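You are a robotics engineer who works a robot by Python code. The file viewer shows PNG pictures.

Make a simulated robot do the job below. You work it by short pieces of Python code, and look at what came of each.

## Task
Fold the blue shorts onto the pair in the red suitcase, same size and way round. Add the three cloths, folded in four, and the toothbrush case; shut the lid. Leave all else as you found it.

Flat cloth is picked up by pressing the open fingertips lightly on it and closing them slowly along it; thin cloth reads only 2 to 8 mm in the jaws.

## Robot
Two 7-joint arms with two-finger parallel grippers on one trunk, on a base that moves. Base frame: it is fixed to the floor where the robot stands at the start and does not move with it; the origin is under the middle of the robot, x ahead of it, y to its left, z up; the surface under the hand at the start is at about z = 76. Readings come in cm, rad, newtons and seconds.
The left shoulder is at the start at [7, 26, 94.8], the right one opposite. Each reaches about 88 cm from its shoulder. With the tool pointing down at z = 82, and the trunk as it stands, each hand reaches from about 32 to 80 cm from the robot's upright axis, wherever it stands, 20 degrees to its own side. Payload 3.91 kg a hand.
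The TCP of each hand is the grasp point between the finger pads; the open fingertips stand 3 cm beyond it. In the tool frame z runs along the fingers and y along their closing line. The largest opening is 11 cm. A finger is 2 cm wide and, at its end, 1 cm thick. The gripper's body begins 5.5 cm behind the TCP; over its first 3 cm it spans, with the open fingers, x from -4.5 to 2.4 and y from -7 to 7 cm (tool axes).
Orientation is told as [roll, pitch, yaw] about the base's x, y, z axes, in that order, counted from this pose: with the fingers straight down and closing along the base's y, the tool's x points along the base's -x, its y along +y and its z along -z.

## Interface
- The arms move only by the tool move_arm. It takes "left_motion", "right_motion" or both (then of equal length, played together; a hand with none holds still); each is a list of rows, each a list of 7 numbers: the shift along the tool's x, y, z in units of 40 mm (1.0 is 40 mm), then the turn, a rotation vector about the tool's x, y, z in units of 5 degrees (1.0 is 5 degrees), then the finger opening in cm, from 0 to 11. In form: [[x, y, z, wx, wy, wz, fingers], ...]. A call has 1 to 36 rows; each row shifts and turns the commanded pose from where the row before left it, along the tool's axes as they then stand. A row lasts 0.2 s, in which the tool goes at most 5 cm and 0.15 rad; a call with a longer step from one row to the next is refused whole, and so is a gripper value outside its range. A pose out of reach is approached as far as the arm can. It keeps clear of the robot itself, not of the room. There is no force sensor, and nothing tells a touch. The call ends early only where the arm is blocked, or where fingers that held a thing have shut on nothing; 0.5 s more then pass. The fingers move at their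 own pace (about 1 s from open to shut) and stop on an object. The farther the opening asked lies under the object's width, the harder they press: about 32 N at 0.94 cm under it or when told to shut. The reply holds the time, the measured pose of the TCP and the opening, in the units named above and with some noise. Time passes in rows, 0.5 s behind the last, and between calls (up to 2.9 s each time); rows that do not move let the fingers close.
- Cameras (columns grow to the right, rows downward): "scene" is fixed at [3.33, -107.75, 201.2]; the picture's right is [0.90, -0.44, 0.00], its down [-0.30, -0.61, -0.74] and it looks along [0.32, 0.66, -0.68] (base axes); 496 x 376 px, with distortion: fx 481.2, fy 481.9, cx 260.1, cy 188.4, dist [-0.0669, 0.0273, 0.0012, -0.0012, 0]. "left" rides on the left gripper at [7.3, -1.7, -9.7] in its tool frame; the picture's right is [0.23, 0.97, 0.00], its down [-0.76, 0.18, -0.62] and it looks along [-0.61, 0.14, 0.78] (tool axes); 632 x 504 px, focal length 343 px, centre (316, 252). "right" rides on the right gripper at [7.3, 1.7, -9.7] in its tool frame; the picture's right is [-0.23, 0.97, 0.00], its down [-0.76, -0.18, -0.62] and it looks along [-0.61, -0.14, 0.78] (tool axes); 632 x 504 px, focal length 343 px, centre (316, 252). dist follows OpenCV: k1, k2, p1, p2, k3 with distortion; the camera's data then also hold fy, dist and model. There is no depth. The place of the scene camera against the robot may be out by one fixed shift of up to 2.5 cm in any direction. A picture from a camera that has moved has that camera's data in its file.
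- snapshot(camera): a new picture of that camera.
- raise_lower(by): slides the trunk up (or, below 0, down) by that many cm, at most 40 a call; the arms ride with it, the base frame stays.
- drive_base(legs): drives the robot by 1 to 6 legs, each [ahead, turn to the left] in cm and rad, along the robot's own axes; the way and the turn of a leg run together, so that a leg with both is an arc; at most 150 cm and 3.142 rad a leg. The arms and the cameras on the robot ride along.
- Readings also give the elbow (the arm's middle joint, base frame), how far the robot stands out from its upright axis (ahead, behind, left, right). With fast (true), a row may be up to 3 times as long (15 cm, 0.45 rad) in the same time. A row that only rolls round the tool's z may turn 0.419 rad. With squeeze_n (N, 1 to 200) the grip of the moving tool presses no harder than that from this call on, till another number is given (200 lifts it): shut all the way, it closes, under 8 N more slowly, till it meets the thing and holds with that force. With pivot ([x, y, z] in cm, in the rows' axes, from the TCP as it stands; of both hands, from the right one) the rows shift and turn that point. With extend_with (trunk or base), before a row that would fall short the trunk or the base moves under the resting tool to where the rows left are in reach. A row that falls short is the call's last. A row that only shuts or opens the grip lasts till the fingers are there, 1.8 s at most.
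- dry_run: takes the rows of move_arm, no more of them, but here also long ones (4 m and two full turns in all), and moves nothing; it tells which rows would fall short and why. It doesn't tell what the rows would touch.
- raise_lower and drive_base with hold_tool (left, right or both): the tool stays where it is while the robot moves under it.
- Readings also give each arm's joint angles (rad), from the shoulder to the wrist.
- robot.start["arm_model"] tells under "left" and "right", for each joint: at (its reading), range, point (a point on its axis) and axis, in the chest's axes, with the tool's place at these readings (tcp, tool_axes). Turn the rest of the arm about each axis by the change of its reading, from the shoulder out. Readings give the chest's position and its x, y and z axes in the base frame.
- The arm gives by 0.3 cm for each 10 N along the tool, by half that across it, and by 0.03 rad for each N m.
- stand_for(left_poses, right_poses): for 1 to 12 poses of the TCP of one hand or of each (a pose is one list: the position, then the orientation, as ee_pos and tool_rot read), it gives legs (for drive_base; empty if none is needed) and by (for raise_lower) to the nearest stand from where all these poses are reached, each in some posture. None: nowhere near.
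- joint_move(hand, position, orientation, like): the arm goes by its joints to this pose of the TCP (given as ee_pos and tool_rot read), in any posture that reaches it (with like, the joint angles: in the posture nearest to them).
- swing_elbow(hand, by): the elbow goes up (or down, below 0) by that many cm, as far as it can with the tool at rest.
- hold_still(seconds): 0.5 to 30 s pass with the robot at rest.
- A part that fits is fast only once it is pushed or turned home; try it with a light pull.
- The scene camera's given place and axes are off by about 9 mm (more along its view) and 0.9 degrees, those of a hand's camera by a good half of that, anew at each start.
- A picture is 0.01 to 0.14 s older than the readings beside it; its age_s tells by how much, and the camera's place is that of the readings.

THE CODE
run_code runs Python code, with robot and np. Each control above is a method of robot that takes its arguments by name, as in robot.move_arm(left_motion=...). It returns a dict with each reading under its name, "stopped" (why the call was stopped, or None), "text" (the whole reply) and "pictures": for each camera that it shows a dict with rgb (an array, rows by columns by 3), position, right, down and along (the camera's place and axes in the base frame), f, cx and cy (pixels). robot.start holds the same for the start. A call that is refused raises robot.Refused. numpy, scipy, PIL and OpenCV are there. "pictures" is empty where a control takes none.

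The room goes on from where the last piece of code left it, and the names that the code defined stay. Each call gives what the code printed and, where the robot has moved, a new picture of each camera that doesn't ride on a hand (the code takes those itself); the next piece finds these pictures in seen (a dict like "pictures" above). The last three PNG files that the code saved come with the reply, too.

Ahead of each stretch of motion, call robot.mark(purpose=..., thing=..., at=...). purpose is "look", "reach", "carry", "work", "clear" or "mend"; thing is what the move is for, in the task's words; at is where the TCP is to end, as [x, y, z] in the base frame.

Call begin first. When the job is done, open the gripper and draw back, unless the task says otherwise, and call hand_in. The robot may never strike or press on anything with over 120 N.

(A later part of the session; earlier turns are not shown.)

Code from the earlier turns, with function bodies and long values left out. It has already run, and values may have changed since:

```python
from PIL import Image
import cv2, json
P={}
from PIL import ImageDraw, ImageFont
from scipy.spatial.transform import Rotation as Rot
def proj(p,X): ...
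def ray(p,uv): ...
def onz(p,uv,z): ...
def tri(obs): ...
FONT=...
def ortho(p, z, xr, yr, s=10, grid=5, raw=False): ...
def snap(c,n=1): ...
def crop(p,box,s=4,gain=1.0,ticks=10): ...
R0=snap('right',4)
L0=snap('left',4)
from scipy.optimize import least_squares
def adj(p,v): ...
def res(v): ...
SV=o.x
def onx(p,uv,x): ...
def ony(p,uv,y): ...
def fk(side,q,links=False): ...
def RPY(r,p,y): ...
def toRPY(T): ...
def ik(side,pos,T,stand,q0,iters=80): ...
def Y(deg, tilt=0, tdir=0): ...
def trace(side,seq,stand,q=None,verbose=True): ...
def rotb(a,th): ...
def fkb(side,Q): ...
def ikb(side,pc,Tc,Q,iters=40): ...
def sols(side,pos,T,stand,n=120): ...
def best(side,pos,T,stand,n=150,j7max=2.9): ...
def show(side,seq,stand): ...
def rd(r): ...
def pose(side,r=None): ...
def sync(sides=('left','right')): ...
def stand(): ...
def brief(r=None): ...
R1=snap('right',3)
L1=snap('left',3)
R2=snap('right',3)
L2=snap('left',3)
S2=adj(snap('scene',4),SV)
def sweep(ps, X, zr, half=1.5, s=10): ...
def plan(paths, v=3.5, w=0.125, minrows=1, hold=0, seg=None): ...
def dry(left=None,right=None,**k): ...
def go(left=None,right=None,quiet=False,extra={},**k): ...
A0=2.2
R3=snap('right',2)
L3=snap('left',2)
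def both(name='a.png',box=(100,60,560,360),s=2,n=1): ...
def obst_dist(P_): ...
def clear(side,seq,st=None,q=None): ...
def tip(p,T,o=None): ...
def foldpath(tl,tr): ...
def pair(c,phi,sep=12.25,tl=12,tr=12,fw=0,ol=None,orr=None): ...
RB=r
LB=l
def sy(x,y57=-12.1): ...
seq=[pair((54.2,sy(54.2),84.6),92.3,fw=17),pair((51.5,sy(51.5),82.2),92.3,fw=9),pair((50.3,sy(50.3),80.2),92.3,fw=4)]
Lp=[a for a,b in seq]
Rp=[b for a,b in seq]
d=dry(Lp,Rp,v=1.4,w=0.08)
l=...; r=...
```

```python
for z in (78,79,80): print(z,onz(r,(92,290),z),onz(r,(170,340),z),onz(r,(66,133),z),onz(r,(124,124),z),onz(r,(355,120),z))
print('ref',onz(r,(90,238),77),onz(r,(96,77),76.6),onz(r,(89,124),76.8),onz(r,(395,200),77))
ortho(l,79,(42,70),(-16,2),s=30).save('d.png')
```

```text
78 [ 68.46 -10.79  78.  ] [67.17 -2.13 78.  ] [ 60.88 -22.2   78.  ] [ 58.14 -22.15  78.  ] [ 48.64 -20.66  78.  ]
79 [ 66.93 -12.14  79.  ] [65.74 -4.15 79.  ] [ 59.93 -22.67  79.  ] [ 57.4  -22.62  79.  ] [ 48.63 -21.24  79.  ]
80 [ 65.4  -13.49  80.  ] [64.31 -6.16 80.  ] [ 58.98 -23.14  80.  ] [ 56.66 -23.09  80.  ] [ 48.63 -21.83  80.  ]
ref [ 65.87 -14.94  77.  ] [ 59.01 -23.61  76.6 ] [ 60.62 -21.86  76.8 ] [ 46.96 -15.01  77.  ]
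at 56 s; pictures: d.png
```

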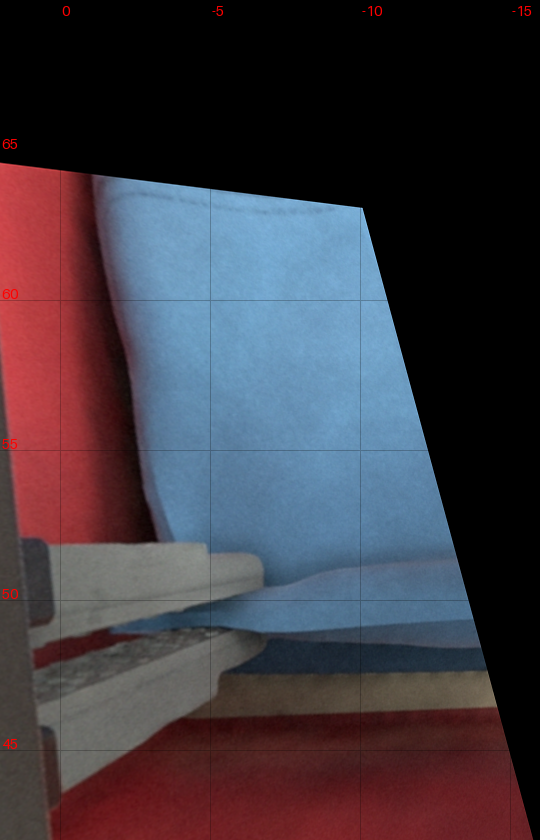

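```python
a,b=pair((49.95,-12.5,79.9),89.3,fw=1)
go([a],[b],seg=[3],quiet=True)
robot.mark(purpose='clear',thing='blue shorts',at=[52,-12,98])
a1,b1=pair((49.95,-12.5,80.1),89.3,fw=0,ol=2.4,orr=2.4)
a2,b2=pair((49.9,-12.5,86),89.3,fw=0,ol=2.6,orr=2.6)
a3=tip((50,6,98),Y(95,0),6); b3=tip((55,-19,98),Y(92,0),9)
go([a1,a2,a3],[b1,b2,b3],v=[2,2,3.5],seg=[2,0,0])
l=snap('left',2);r=snap('right',2)
ortho(r,78.5,(40,75),(-35,5),s=24).save('d.png'); crop(r,(0,0,632,360),2,1.2,ticks=20).save('e.png')
```

```text
rows 11
t 59.4 stopped None base [8.39, 1.53, -0.172] chest [8.31, 1.4, 108.77]
  left [49.94, 6.14, 101.03] [ 0.2  0.4 94.8] open 6.0 q [ 2.48  0.27 -2.11  2.17 -0.86  0.59 -1.  ] elb [44.5, 29.0, 137.3] cmd [ 50.   6. 101.]
  right [55.01, -18.94, 101.09] [-0.2 -0.1 92.1] open 8.95 q [ 2.26  0.26 -1.98  1.8  -1.2   0.6   1.3 ] elb [38.6, -37.4, 131.6] cmd [ 55. -19. 101.]
at 59 s; pictures: scene, d.png, e.png
```

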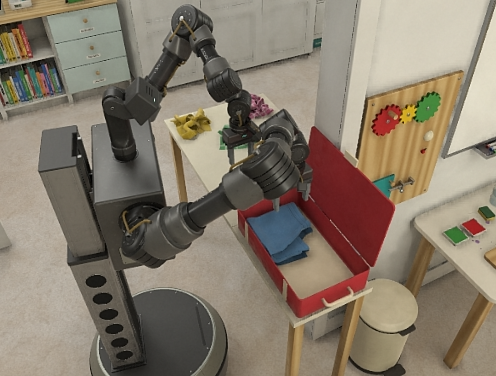

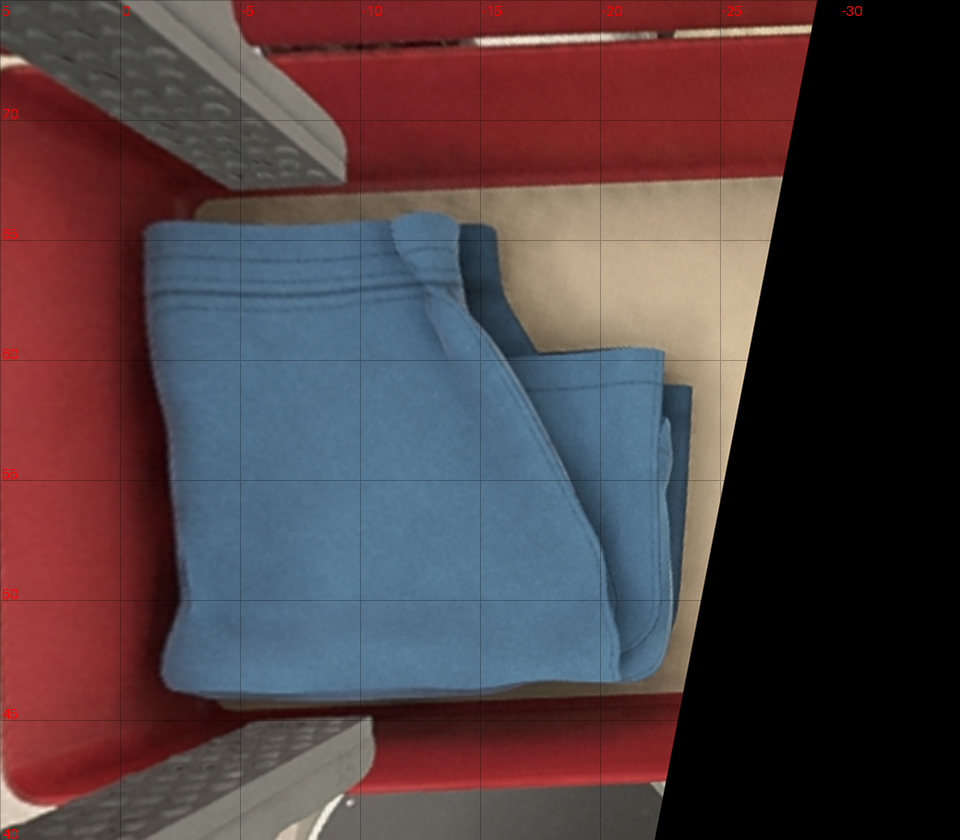

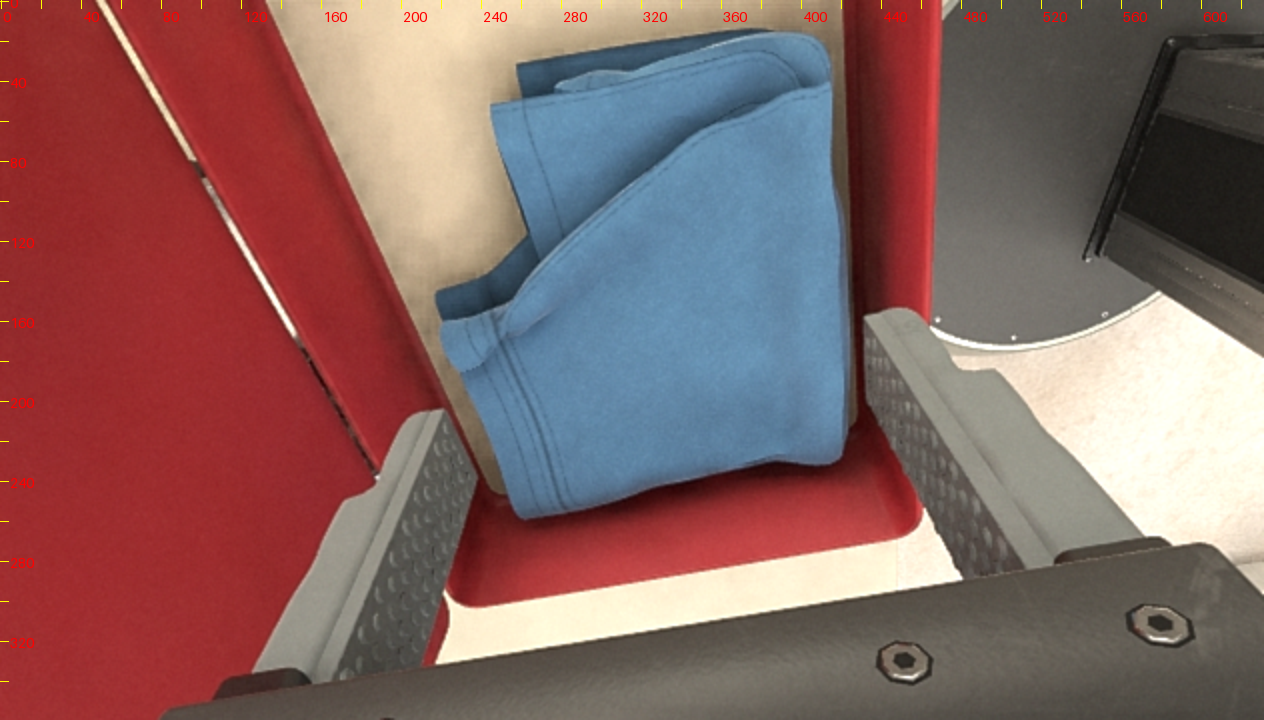

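```python
def side(ims,name):
    W=sum(i.width for i in ims)+6*(len(ims)-1); H=max(i.height for i in ims); im=Image.new('RGB',(W,H)); x=0
    for i in ims: im.paste(i,(x,0)); x+=i.width+6
    im.save(name)
Sx=adj(snap('scene',8),SV)
side([ortho(L1,76.5,(52,80),(34,60),s=30),ortho(R2,76.5,(52,80),(34,60),s=30)],'a.png')
side([ortho(L0,76.5,(38,64),(50,76),s=24),ortho(L1,76.5,(38,64),(50,76),s=24),ortho(L2,76.5,(38,64),(50,76),s=24)],'b.png')
crop(S2,(160,85,300,155),12,1.1).save('c.png')
```

```text
at 59 s; pictures: a.png, b.png, c.png
```

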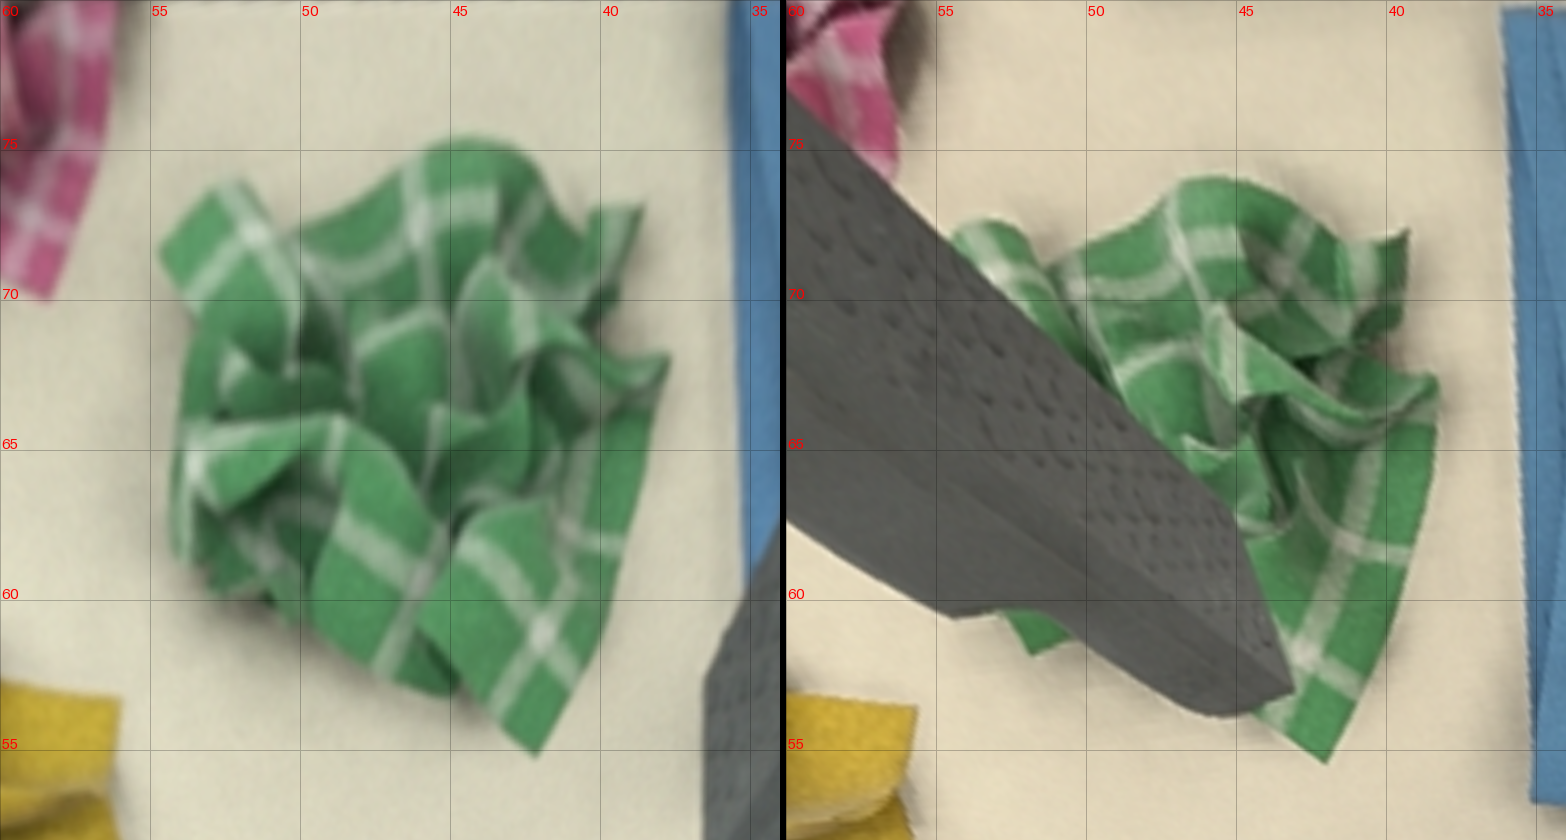

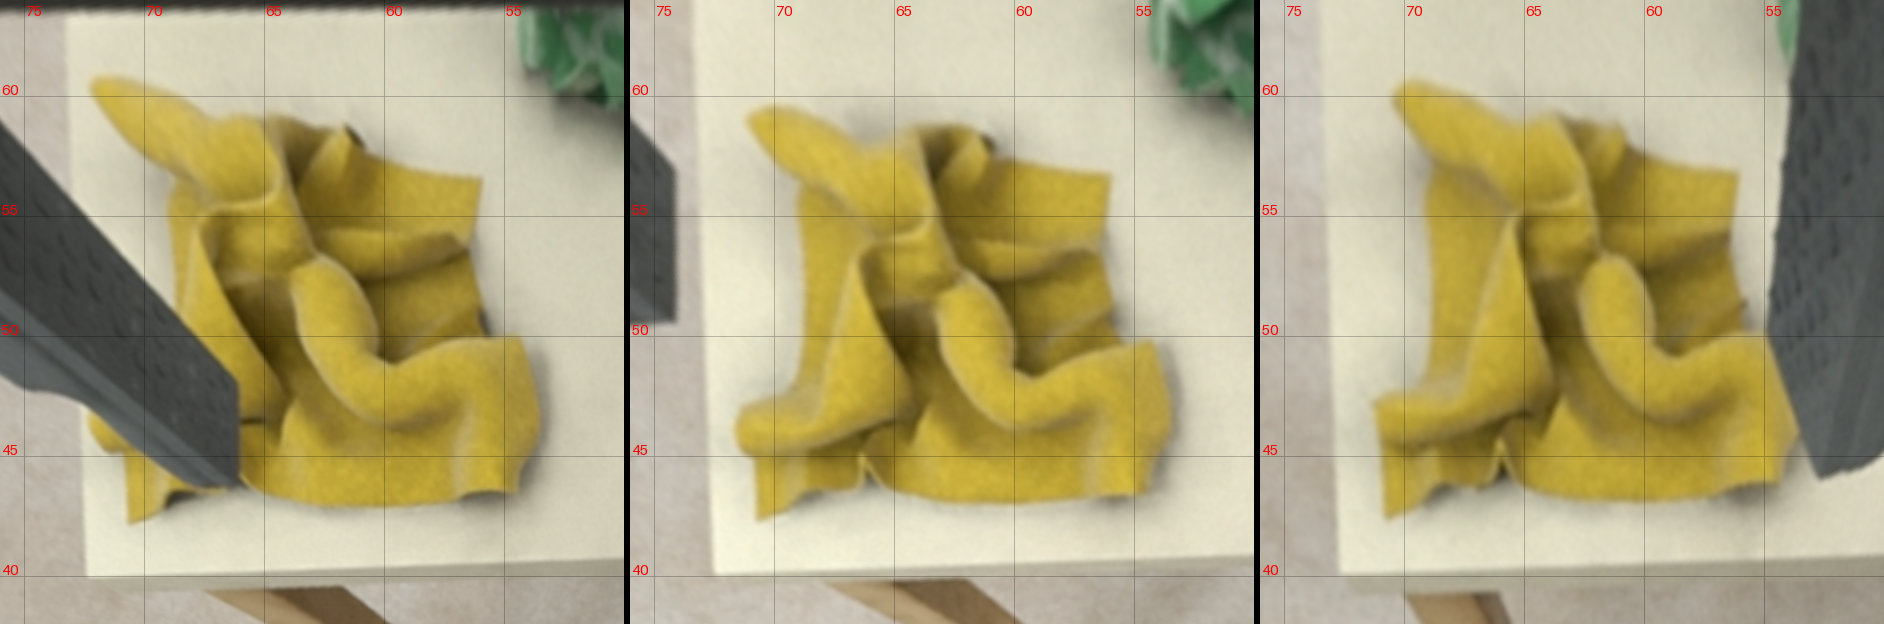

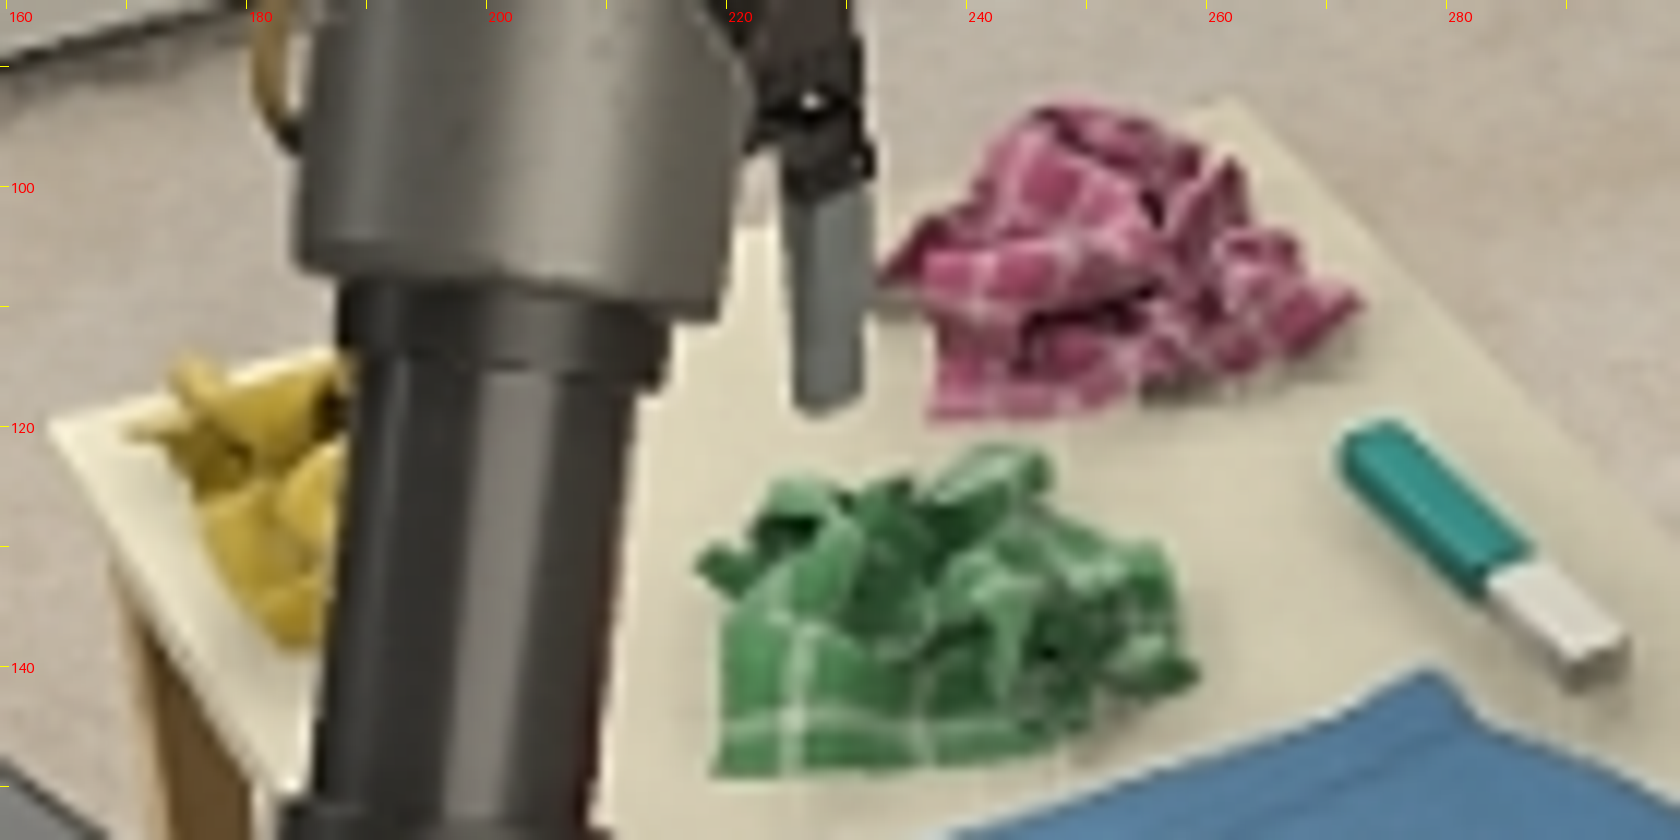

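```python
robot.mark(purpose='reach',thing='green cloth',at=[56,43,79])
r=rd(robot.drive_base(legs=[[0,1.6],[19,-0.85]])); sync(); brief(); print(r['stands out'])
l=snap('left',2);r=snap('right',2); LG1,RG1=l,r
ortho(r,76.5,(38,90),(20,78),s=18).save('d.png'); ortho(l,76.5,(30,82),(25,83),s=18).save('e.png')
```

```text
t 66.3 stopped None base [17.94, 17.18, 0.584] chest [18.25, 17.14, 108.77]
  left [45.44, 49.04, 101.03] [  0.    0.1 138.1] open 6.0 q [ 2.48  0.26 -2.1   2.17 -0.86  0.59 -1.  ] elb [25.9, 61.9, 137.3] cmd [ 45.44  49.04 101.03]
  right [66.24, 34.2, 100.99] [  0.3   0.  135.2] open 8.95 q [ 2.26  0.26 -1.98  1.79 -1.21  0.6   1.3 ] elb [66.91, 9.7, 131.5] cmd [ 66.24  34.2  100.99]
[56.0, 28.0, 41.0, 40.0]
at 66 s; pictures: scene, d.png, e.png
```

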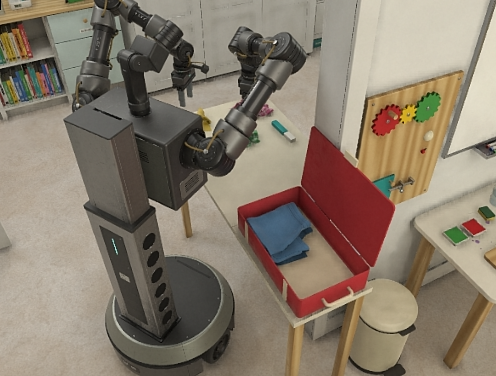

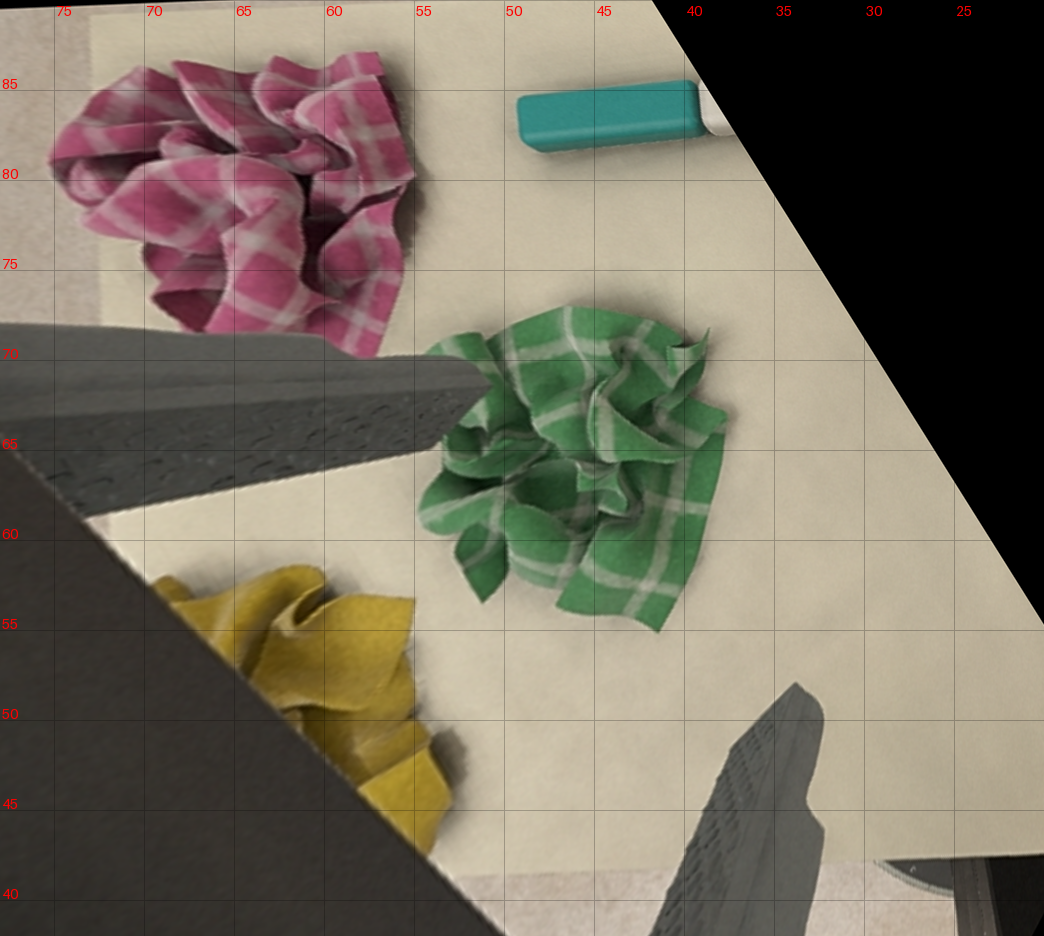

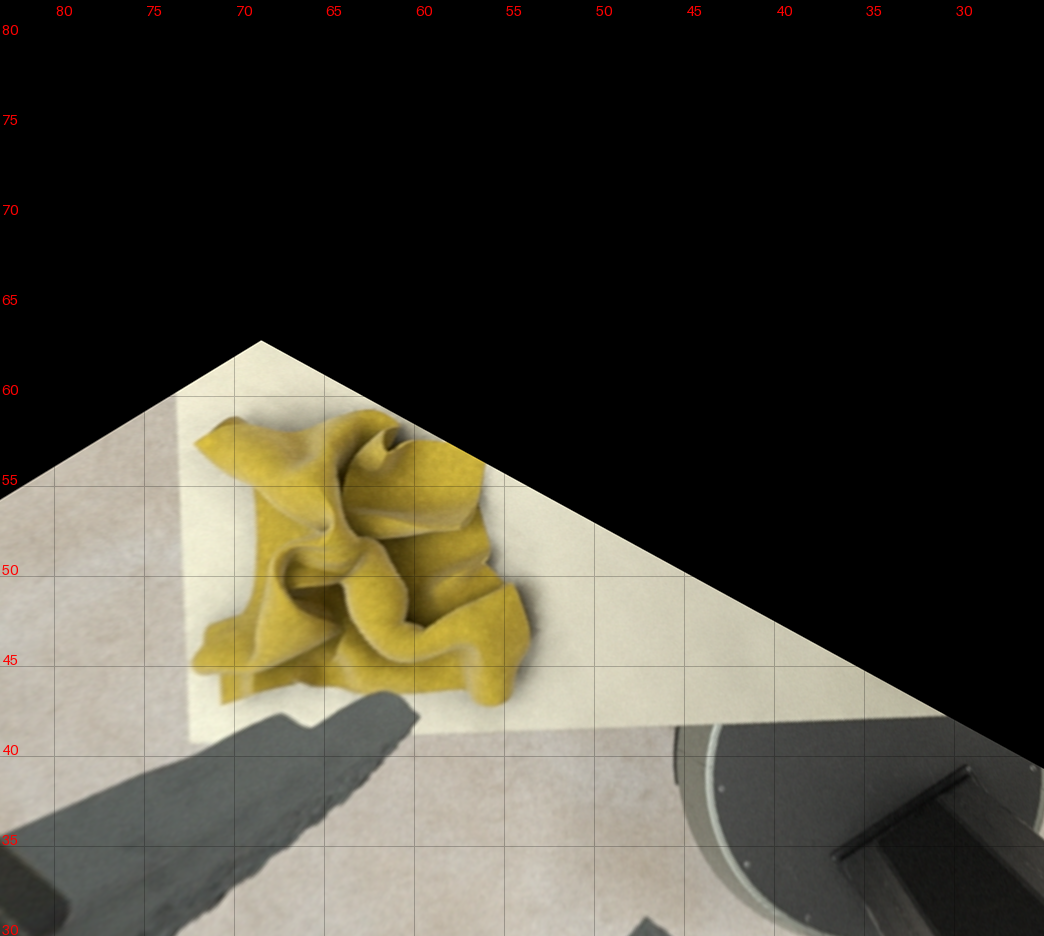

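```python
NOM={'left':(np.array([7.3,-1.7,-9.7]),),'right':(np.array([7.3,1.7,-9.7]),)}
views={'R0':R0,'R1':R1,'R2':R2,'R3':R3,'RB':RB,'RG1':RG1,'L0':L0,'L1':L1,'L2':L2,'L3':L3,'LB':LB,'LG1':LG1}
feats={
 'greenA':((54.8,42.1,76.15),['R2','R1','RG1','L0','L1','L2']),
 'yellowFR':((56.7,56,76.15),['R2','RG1','L0','L1','L2']),
 'pinkNR':((70.3,58.4,76.15),['L1','L2']),
 'tableNL':((40.3,72.7,76.0),['L1','L0','L2','LG1']),
 'crotch':((67.3,15.7,76.2),['R2','R1','R0','L3','L1']),
 'heminner':((65,2.8,76.2),['R2','R1','R0','R3']),
 'notch':((47.4,14.6,76.6),['R2','R1','R0','L3']),
 'seam':((43.1,0.2,76.0),['R1','R0','R3']),
 'floorFL':((68,-1.8,76.4),['LB','RB']),
 'floorNL':((45.4,-2.4,76.4),['LB','RB']),
 'refW':((66.5,-14.5,77),['R2','RB']),
 'yellowNL':((42.4,70.7,76.3),['L1','L0','L2','LG1']),
}
OBS=[]; tiles=[]
for fn,(X,vs) in feats.items():
    X=np.array(X); h=1.2; s=20
    def pat(p,hh): return ortho(p,X[2],(X[0]-hh,X[0]+hh+1e-6),(X[1]-hh,X[1]+hh+1e-6),s=s,raw=True)
    ref=pat(views[vs[0]],h); row=[]
    for vn in vs:
        big=pat(views[vn],h+1.6)
        g=lambda a:cv2.GaussianBlur(a.astype(np.float32),(0,0),1.5)
        m=cv2.matchTemplate(g(big),g(ref),cv2.TM_CCOEFF_NORMED); _,mx,_,loc=cv2.minMaxLoc(m)
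        dx=-(loc[1]-1.6*s)/s; dy=-(loc[0]-1.6*s)/s
        OBS.append((fn,vn,proj(views[vn],X+[dx,dy,0]),mx))
        im=Image.fromarray(big); dd=ImageDraw.Draw(im); dd.rectangle([loc[0],loc[1],loc[0]+2*h*s,loc[1]+2*h*s],outline=(255,0,0)); dd.text((1,1),f'{vn} {mx:.2f}',fill=(0,0,0),font=FONT); row.append(im)
    tiles.append(row)
im=Image.new('RGB',(115*12,115*6))
for i,row in enumerate(tiles):
    for j,t_ in enumerate(row): im.paste(t_,((i//6)*6*115+j*115,(i%6)*115))
im.save('a.png')
side([crop(L0,(150,130,200,210),8),crop(L0,(415,190,475,260),8),crop(R0,(170,195,230,260),8),crop(R0,(440,135,490,210),8)],'b.png')
```

```text
at 66 s; pictures: a.png, b.png
```

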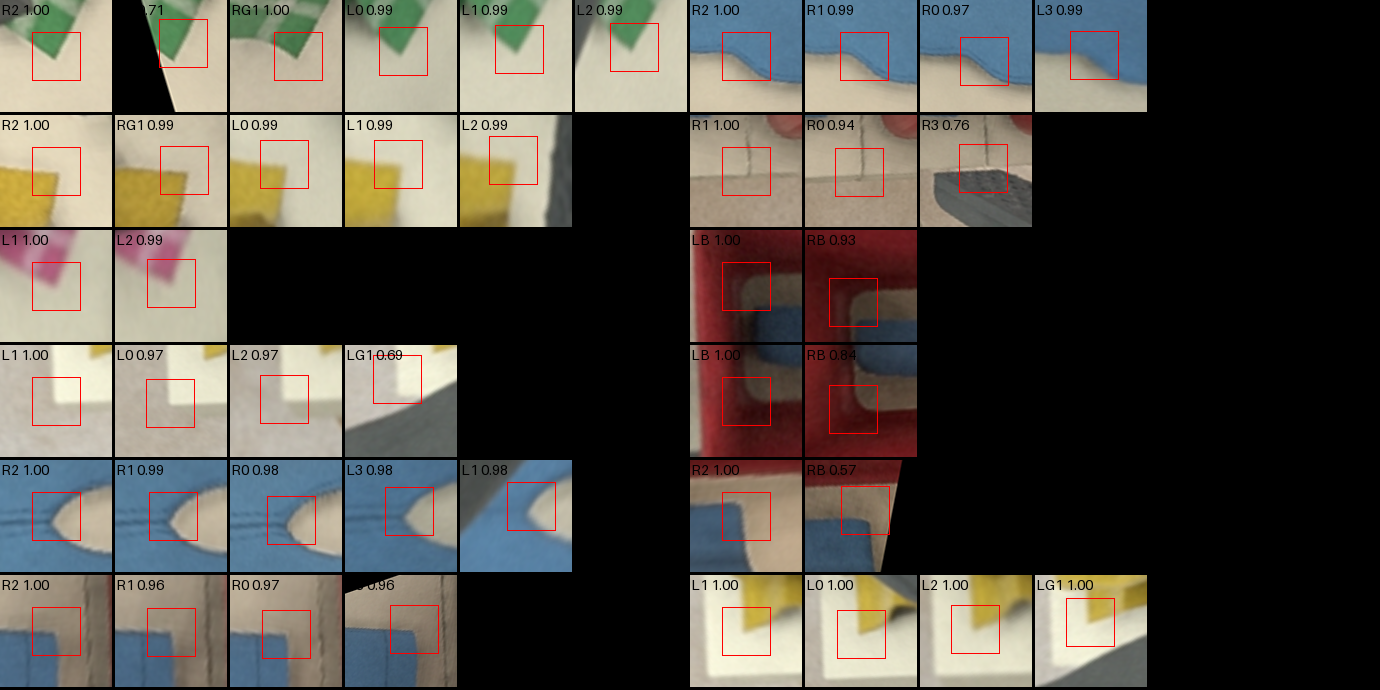

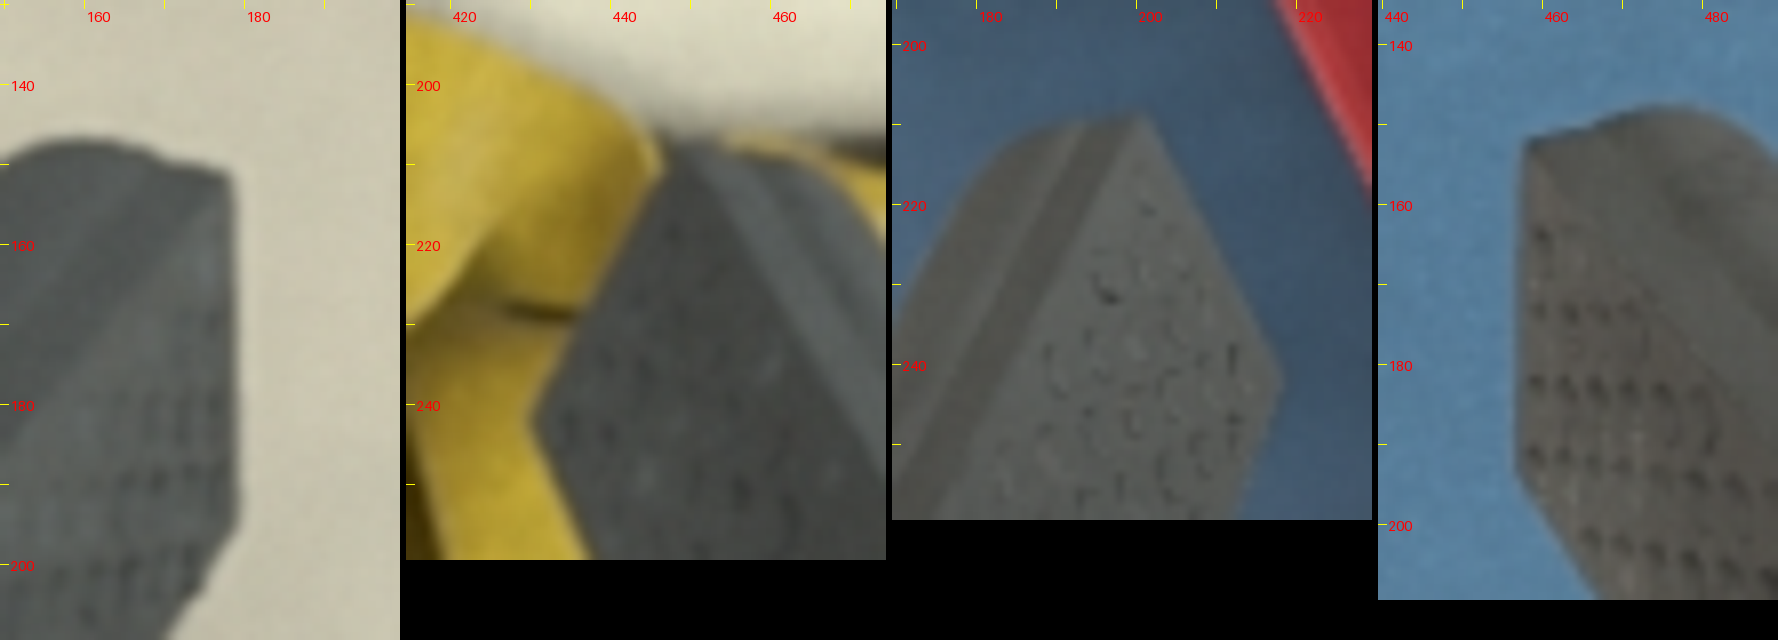

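```python
def adjc(p,v):
    # correction in the camera's own axes
    C=np.stack([p['right'],p['down'],p['along']],1); q=dict(p)
    q['position']=p['position']+C@v[:3]; C2=C@Rot.from_rotvec(v[3:6]).as_matrix()
    q['right'],q['down'],q['along']=C2.T
    return q
good=[o for o in OBS if o[3]>0.92]
fn=[f for f in feats if sum(o[0]==f for o in good)>1]; good=[o for o in good if o[0] in fn]
def toolcam(sd):
    s=1 if sd=='left' else -1
    p0=P[sd]; T=RPY(*robot.start[sd+'_tool_rot'])
    return dict(position=np.array([7.3,-1.7*s,-9.7]),right=T.T@p0['right'],down=T.T@p0['down'],along=T.T@p0['along'],f=342.7,cx=316.,cy=252.)
TC={s:toolcam(s) for s in ['left','right']}
fing={'left':[((1,-5.5,3),(178.6,151.5)),((-1,-5.5,3),(179.3,195)),((1,5.5,3),(448,207.2)),((-1,5.5,3),(429.8,241.5))],
      'right':[((1,-5.5,3),(200.5,208.8)),((-1,-5.5,3),(218.2,242)),((1,5.5,3),(457.6,151.8)),((-1,5.5,3),(456.5,193.5))]}
for s in fing: print(s,[proj(TC[s],np.array(X,float))-uv for X,uv in fing[s]])
def res(v):
    cl,cr=v[:6],v[6:12]; hw,zt=v[12:14]; out=[cl[:3]/0.4,cl[3:]/0.01,cr[:3]/0.4,cr[3:]/0.01,[(hw-1)/0.1,(zt-3)/0.1]]
    Xs={f:v[14+3*i:17+3*i] for i,f in enumerate(fn)}
    for f,vn,uv,m in good: out.append((proj(adjc(views[vn],cl if vn[0]=='L' else cr),Xs[f])-uv)/1.0)
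    for f in fn: out.append([(Xs[f][2]-feats[f][0][2])/(0.1 if f in('tableNL','seam') else 0.25)])
    for s,c in (('left',cl),('right',cr)):
        for X,uv in fing[s]: out.append((proj(adjc(TC[s],c),np.array([X[0]*hw,X[1],zt]))-uv)/1.5)
    return np.concatenate([np.ravel(o) for o in out])
v0=np.r_[np.zeros(12),1,3,np.ravel([feats[f][0] for f in fn])]
o=least_squares(res,v0,loss='soft_l1'); print(np.sqrt(np.mean(res(v0)**2)),np.sqrt(np.mean(o.fun**2)),np.abs(o.fun).max())
CAL={'left':o.x[:6],'right':o.x[6:12]}
for s in CAL: print(s,CAL[s][:3],np.degrees(CAL[s][3:]))
print(o.x[12:14]); FX={f:o.x[14+3*i:17+3*i] for i,f in enumerate(fn)}; print(FX)
def cam(c,n=1):
    p=snap(c,n); return adj(p,SV) if c=='scene' else adjc(p,CAL[c])
V={k:adjc(p,CAL['left' if k[0]=='L' else 'right']) for k,p in views.items()}
side([ortho(V[k],77,(62,78),(34,50),s=36) for k in ['RG1','R2','L1']],'a.png')
crop(RG1,(130,20,330,200),7,1.2).save('b.png')
```

```text
left [array([3.85, 2.13]), array([3.54, 3.09]), array([-3.06,  2.22]), array([-4.42,  3.79])]
right [array([-14.06,   0.28]), array([-12.18,   2.97]), array([-8.61,  1.62]), array([-7.93,  4.37])]
2.2728301104727207 0.4344773027410631 1.6365730231402154
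left [0.03 0.15 0.29] [ 0.06 -0.22  0.51]
right [-0.39  0.23 -0.43] [ 0.07 -0.35  0.49]
[0.95 2.9 ]
{'greenA': array([55.12, 41.93, 76.08]), 'yellowFR': array([57.24, 56.  , 76.06]), 'pinkNR': array([70.38, 58.18, 76.13]), 'tableNL': array([40.65, 72.76, 75.99]), 'crotch': array([67.46, 14.97, 76.14]), 'heminner': array([64.81,  2.06, 76.39]), 'notch': array([47.33, 14.01, 76.19]), 'seam': array([42.83, -0.24, 76.  ]), 'floorFL': array([67.83, -1.71, 76.48]), 'yellowNL': array([42.78, 70.81, 76.14])}
at 66 s; pictures: a.png, b.png
```

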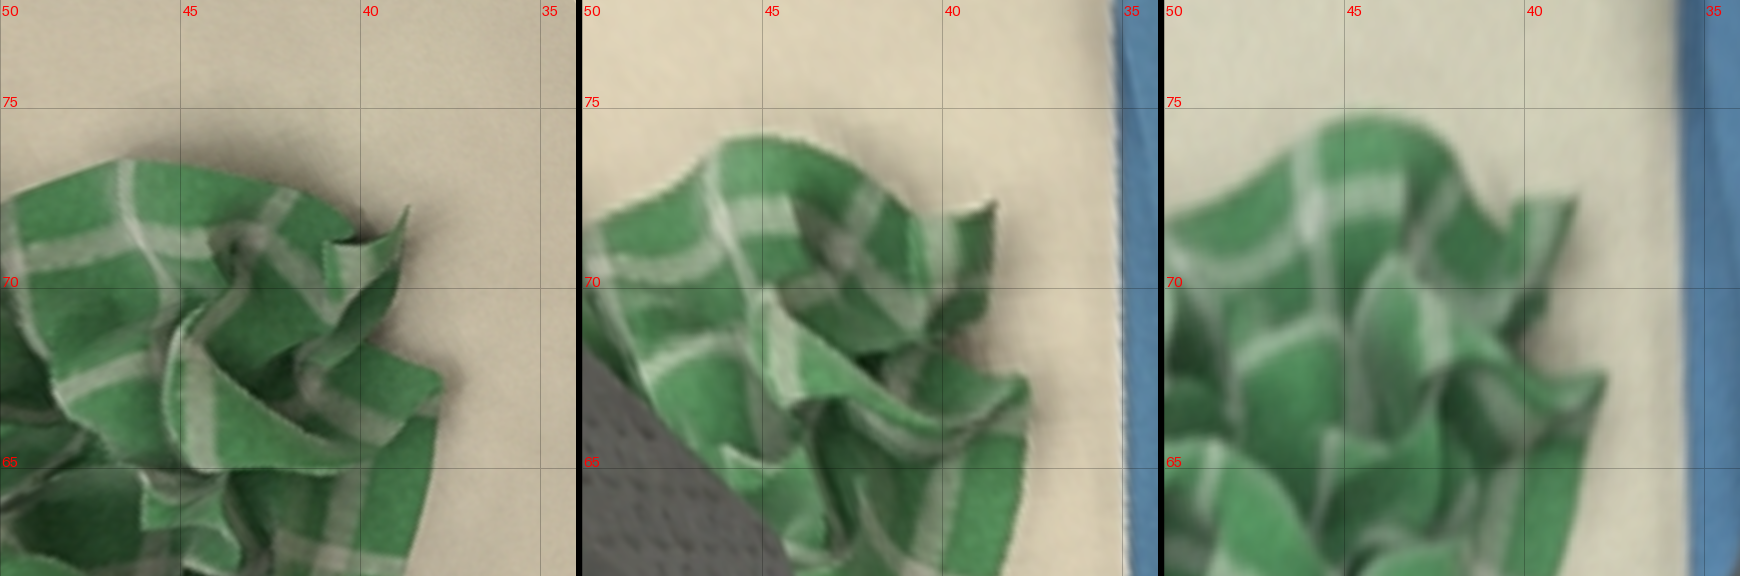

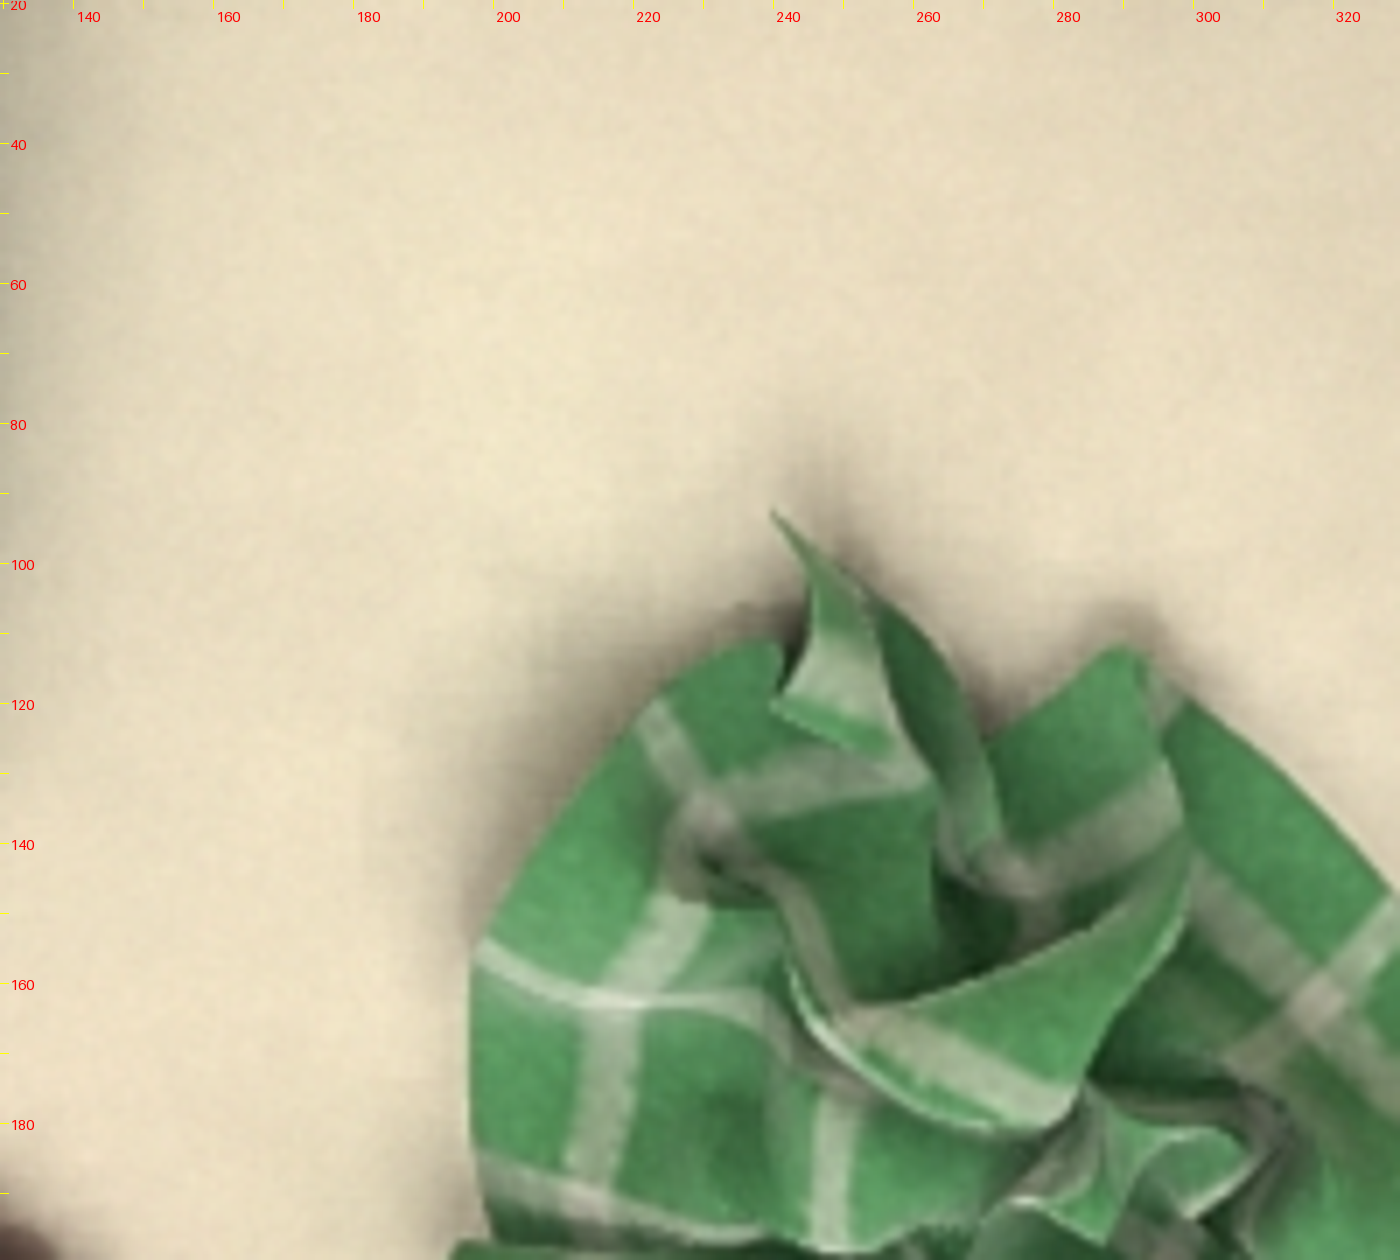

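```python
robot.mark(purpose='reach',thing='green cloth',at=[56.6,42.8,79])
TL=Y(159,10,-21); TR=Y(173,10,173)
Lp=[tip((56,43,83),TL,4.5),tip((57.2,42.6,76.0),TL,4.5)]
Rp=[tip((71.3,39.8,83),TR,3.8),tip((70.9,40.0,76.0),TR,3.8)]
clear('right',[(p,T) for p,T,o in Rp])
d=dry(Lp,Rp,v=[3.5,1.6])
if 'every row' in d['text']:
    go(Lp,Rp,v=[3.5,1.6],hold=1)
    l,r=both()
```

```text
r [71.8 39.7 86. ] err 0.0 [ 1.93  0.16 -2.18  1.42 -0.99  0.59  0.43] elb [ 70.  16. 120.] clear [13.1, 14.7, 36.2]
r [71.4 39.9 79. ] err 0.0 [ 1.77  0.15 -2.15  1.36 -1.    0.47  0.39] elb [ 71.  17. 115.] clear [13.4, 15.6, 36.8]
rows 11 every row is in reach
rows 12
t 69.0 stopped None base [17.94, 17.18, 0.584] chest [18.13, 17.11, 108.87]
  left [56.71, 42.8, 79.3] [ -0.4  10.  158.9] open 4.5 q [ 1.93 -0.04 -2.22  1.88 -0.74  0.01 -0.66] elb [42.0, 59.4, 120.3] cmd [56.71 42.79 78.95]
  right [71.36, 39.98, 79.24] [ -0.4  -9.9 173. ] open 3.75 q [ 1.8   0.14 -2.2   1.38 -0.94  0.49  0.43] elb [71.0, 17.3, 115.8] cmd [71.42 39.94 78.95]
at 69 s; pictures: scene, a.png
```

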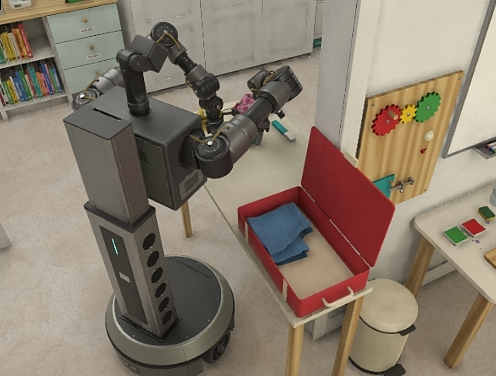

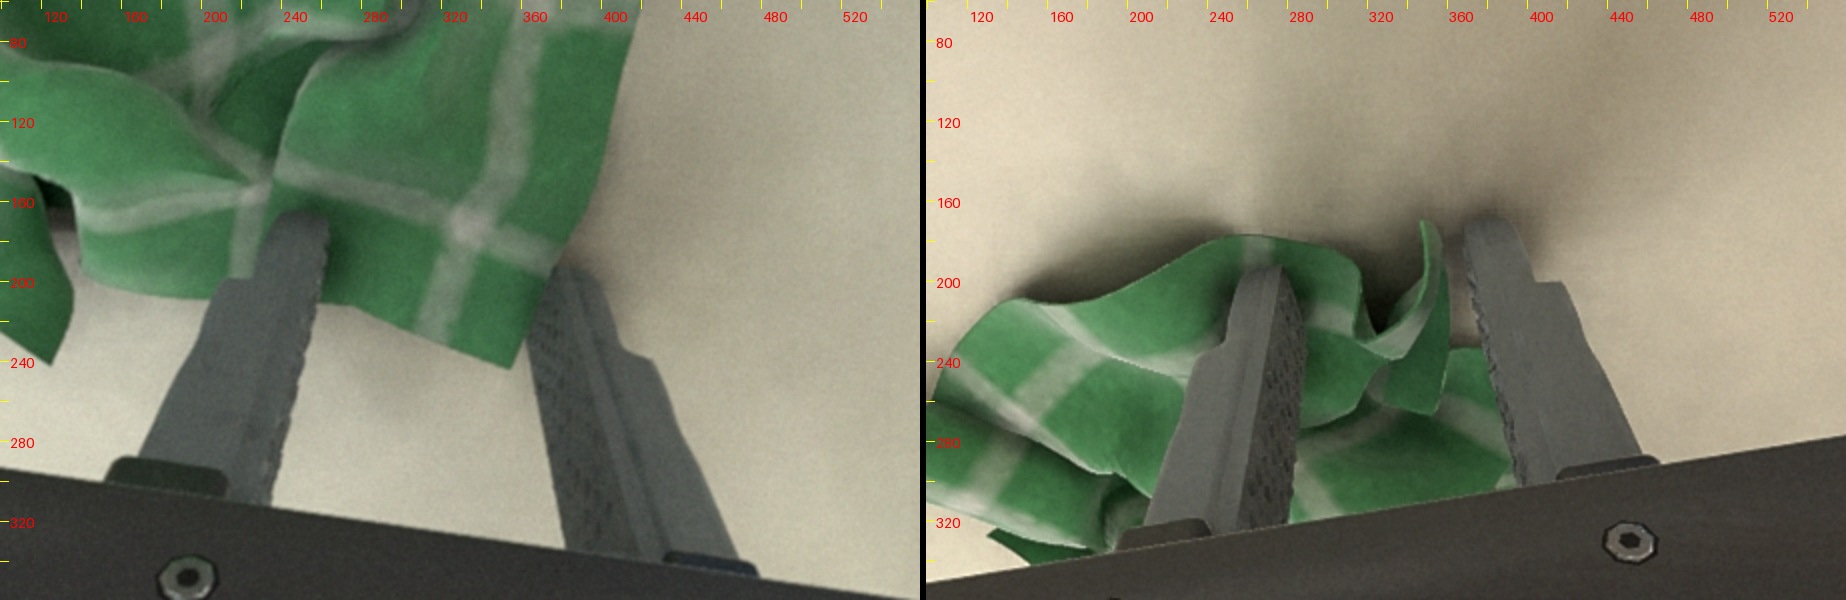

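```python
go([(None,None,0)],[(None,None,0)],seg=[6],hold=2)
l,r=both('a.png')
```

```text
rows 9
t 72.8 stopped None base [17.94, 17.18, 0.584] chest [18.1, 17.11, 108.85]
  left [56.71, 42.72, 79.31] [ -0.2  10.  159.1] open 0.2 q [ 1.93 -0.04 -2.22  1.88 -0.74  0.02 -0.65] elb [42.0, 59.4, 120.2] cmd [56.71 42.79 78.95]
  right [71.35, 40.0, 79.26] [ -0.2  -9.9 173.2] open 0.2 q [ 1.8   0.14 -2.21  1.38 -0.94  0.5   0.42] elb [70.9, 17.5, 115.7] cmd [71.42 39.94 78.95]
at 73 s; pictures: scene, a.png
```

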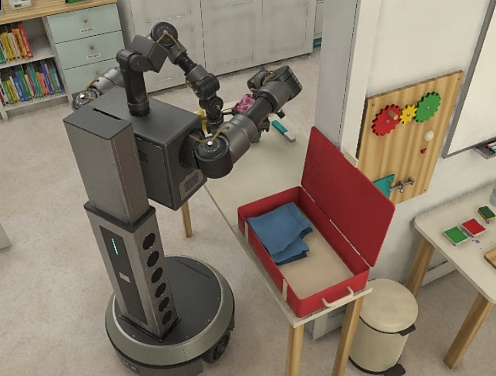

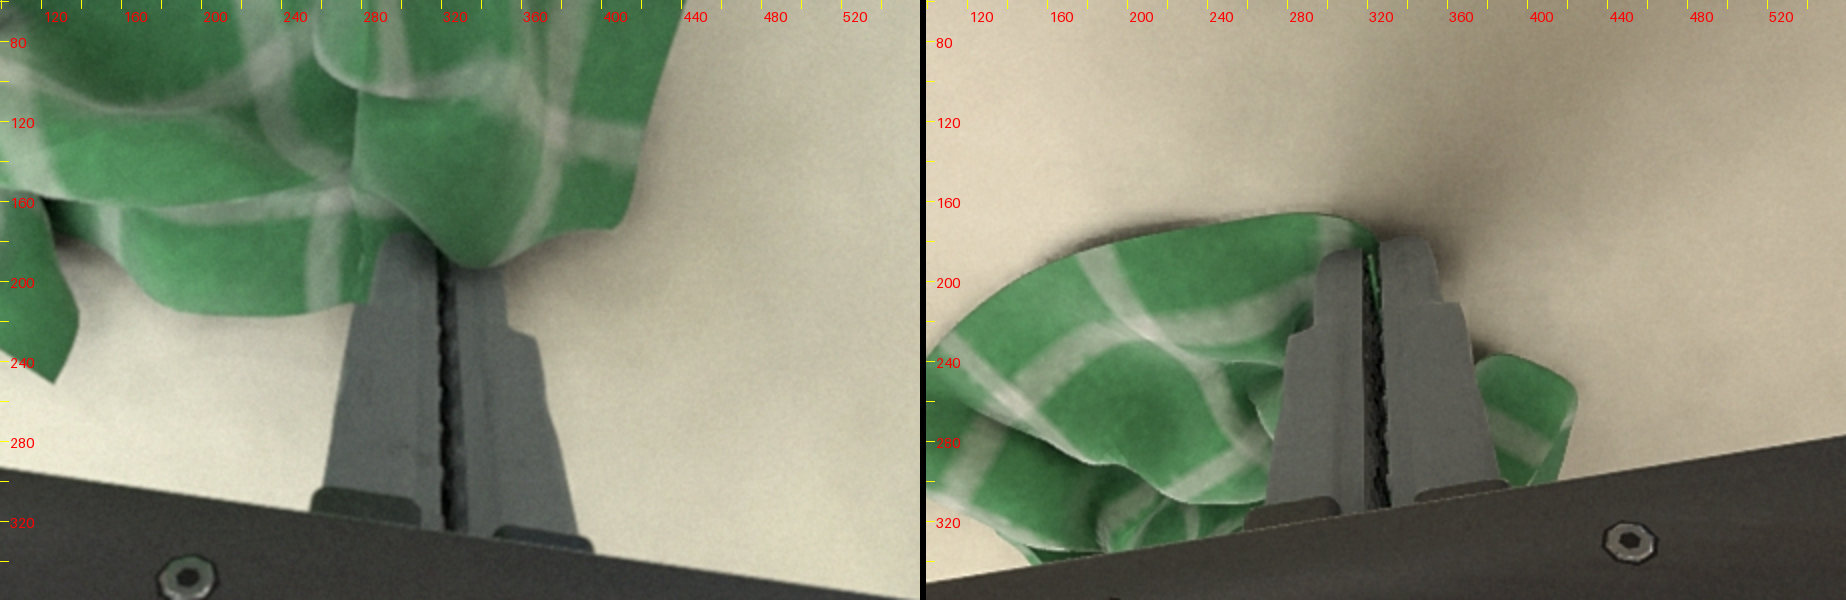

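```python
robot.mark(purpose='work',thing='green cloth',at=[60,42,110])
seq=[pair((63.5,41.5,84),167,sep=15,tl=10,tr=10),pair((61.5,42,96),150,sep=17,tl=7,tr=7),pair((58.5,43,106),124,sep=19,tl=3,tr=3)]
Lp=[a for a,b in seq]; Rp=[b for a,b in seq]
d=dry(Lp,Rp,v=2.8,w=0.1)
if 'every row' in d['text']:
    go(Lp,Rp,v=2.8,w=0.1)
    l=cam('left');r=cam('right');Sx=cam('scene',3)
    crop(l,(100,0,560,360),2,1.1,ticks=20).save('d.png'); crop(r,(100,0,560,360),2,1.2,ticks=20).save('e.png'); crop(Sx,(160,30,320,180),6,1.2).save('c.png')
```

```text
rows 13 every row is in reach
rows 13
t 75.9 stopped None base [17.94, 17.18, 0.584] chest [18.24, 17.16, 108.8]
  left [53.09, 51.03, 109.02] [  0.2   3.2 124.1] open 0.2 q [ 2.56  0.16 -2.2   1.76 -0.87  0.87 -1.5 ] elb [26.5, 58.1, 139.2] cmd [ 53.1   51.01 109.  ]
  right [63.89, 34.98, 108.97] [  0.   -2.8 124. ] open 0.2 q [ 2.4   0.24 -1.95  1.72 -1.23  0.78  1.47] elb [63.4, 8.4, 135.8] cmd [ 63.9   34.99 109.  ]
at 78 s; pictures: scene, d.png, e.png, c.png
```

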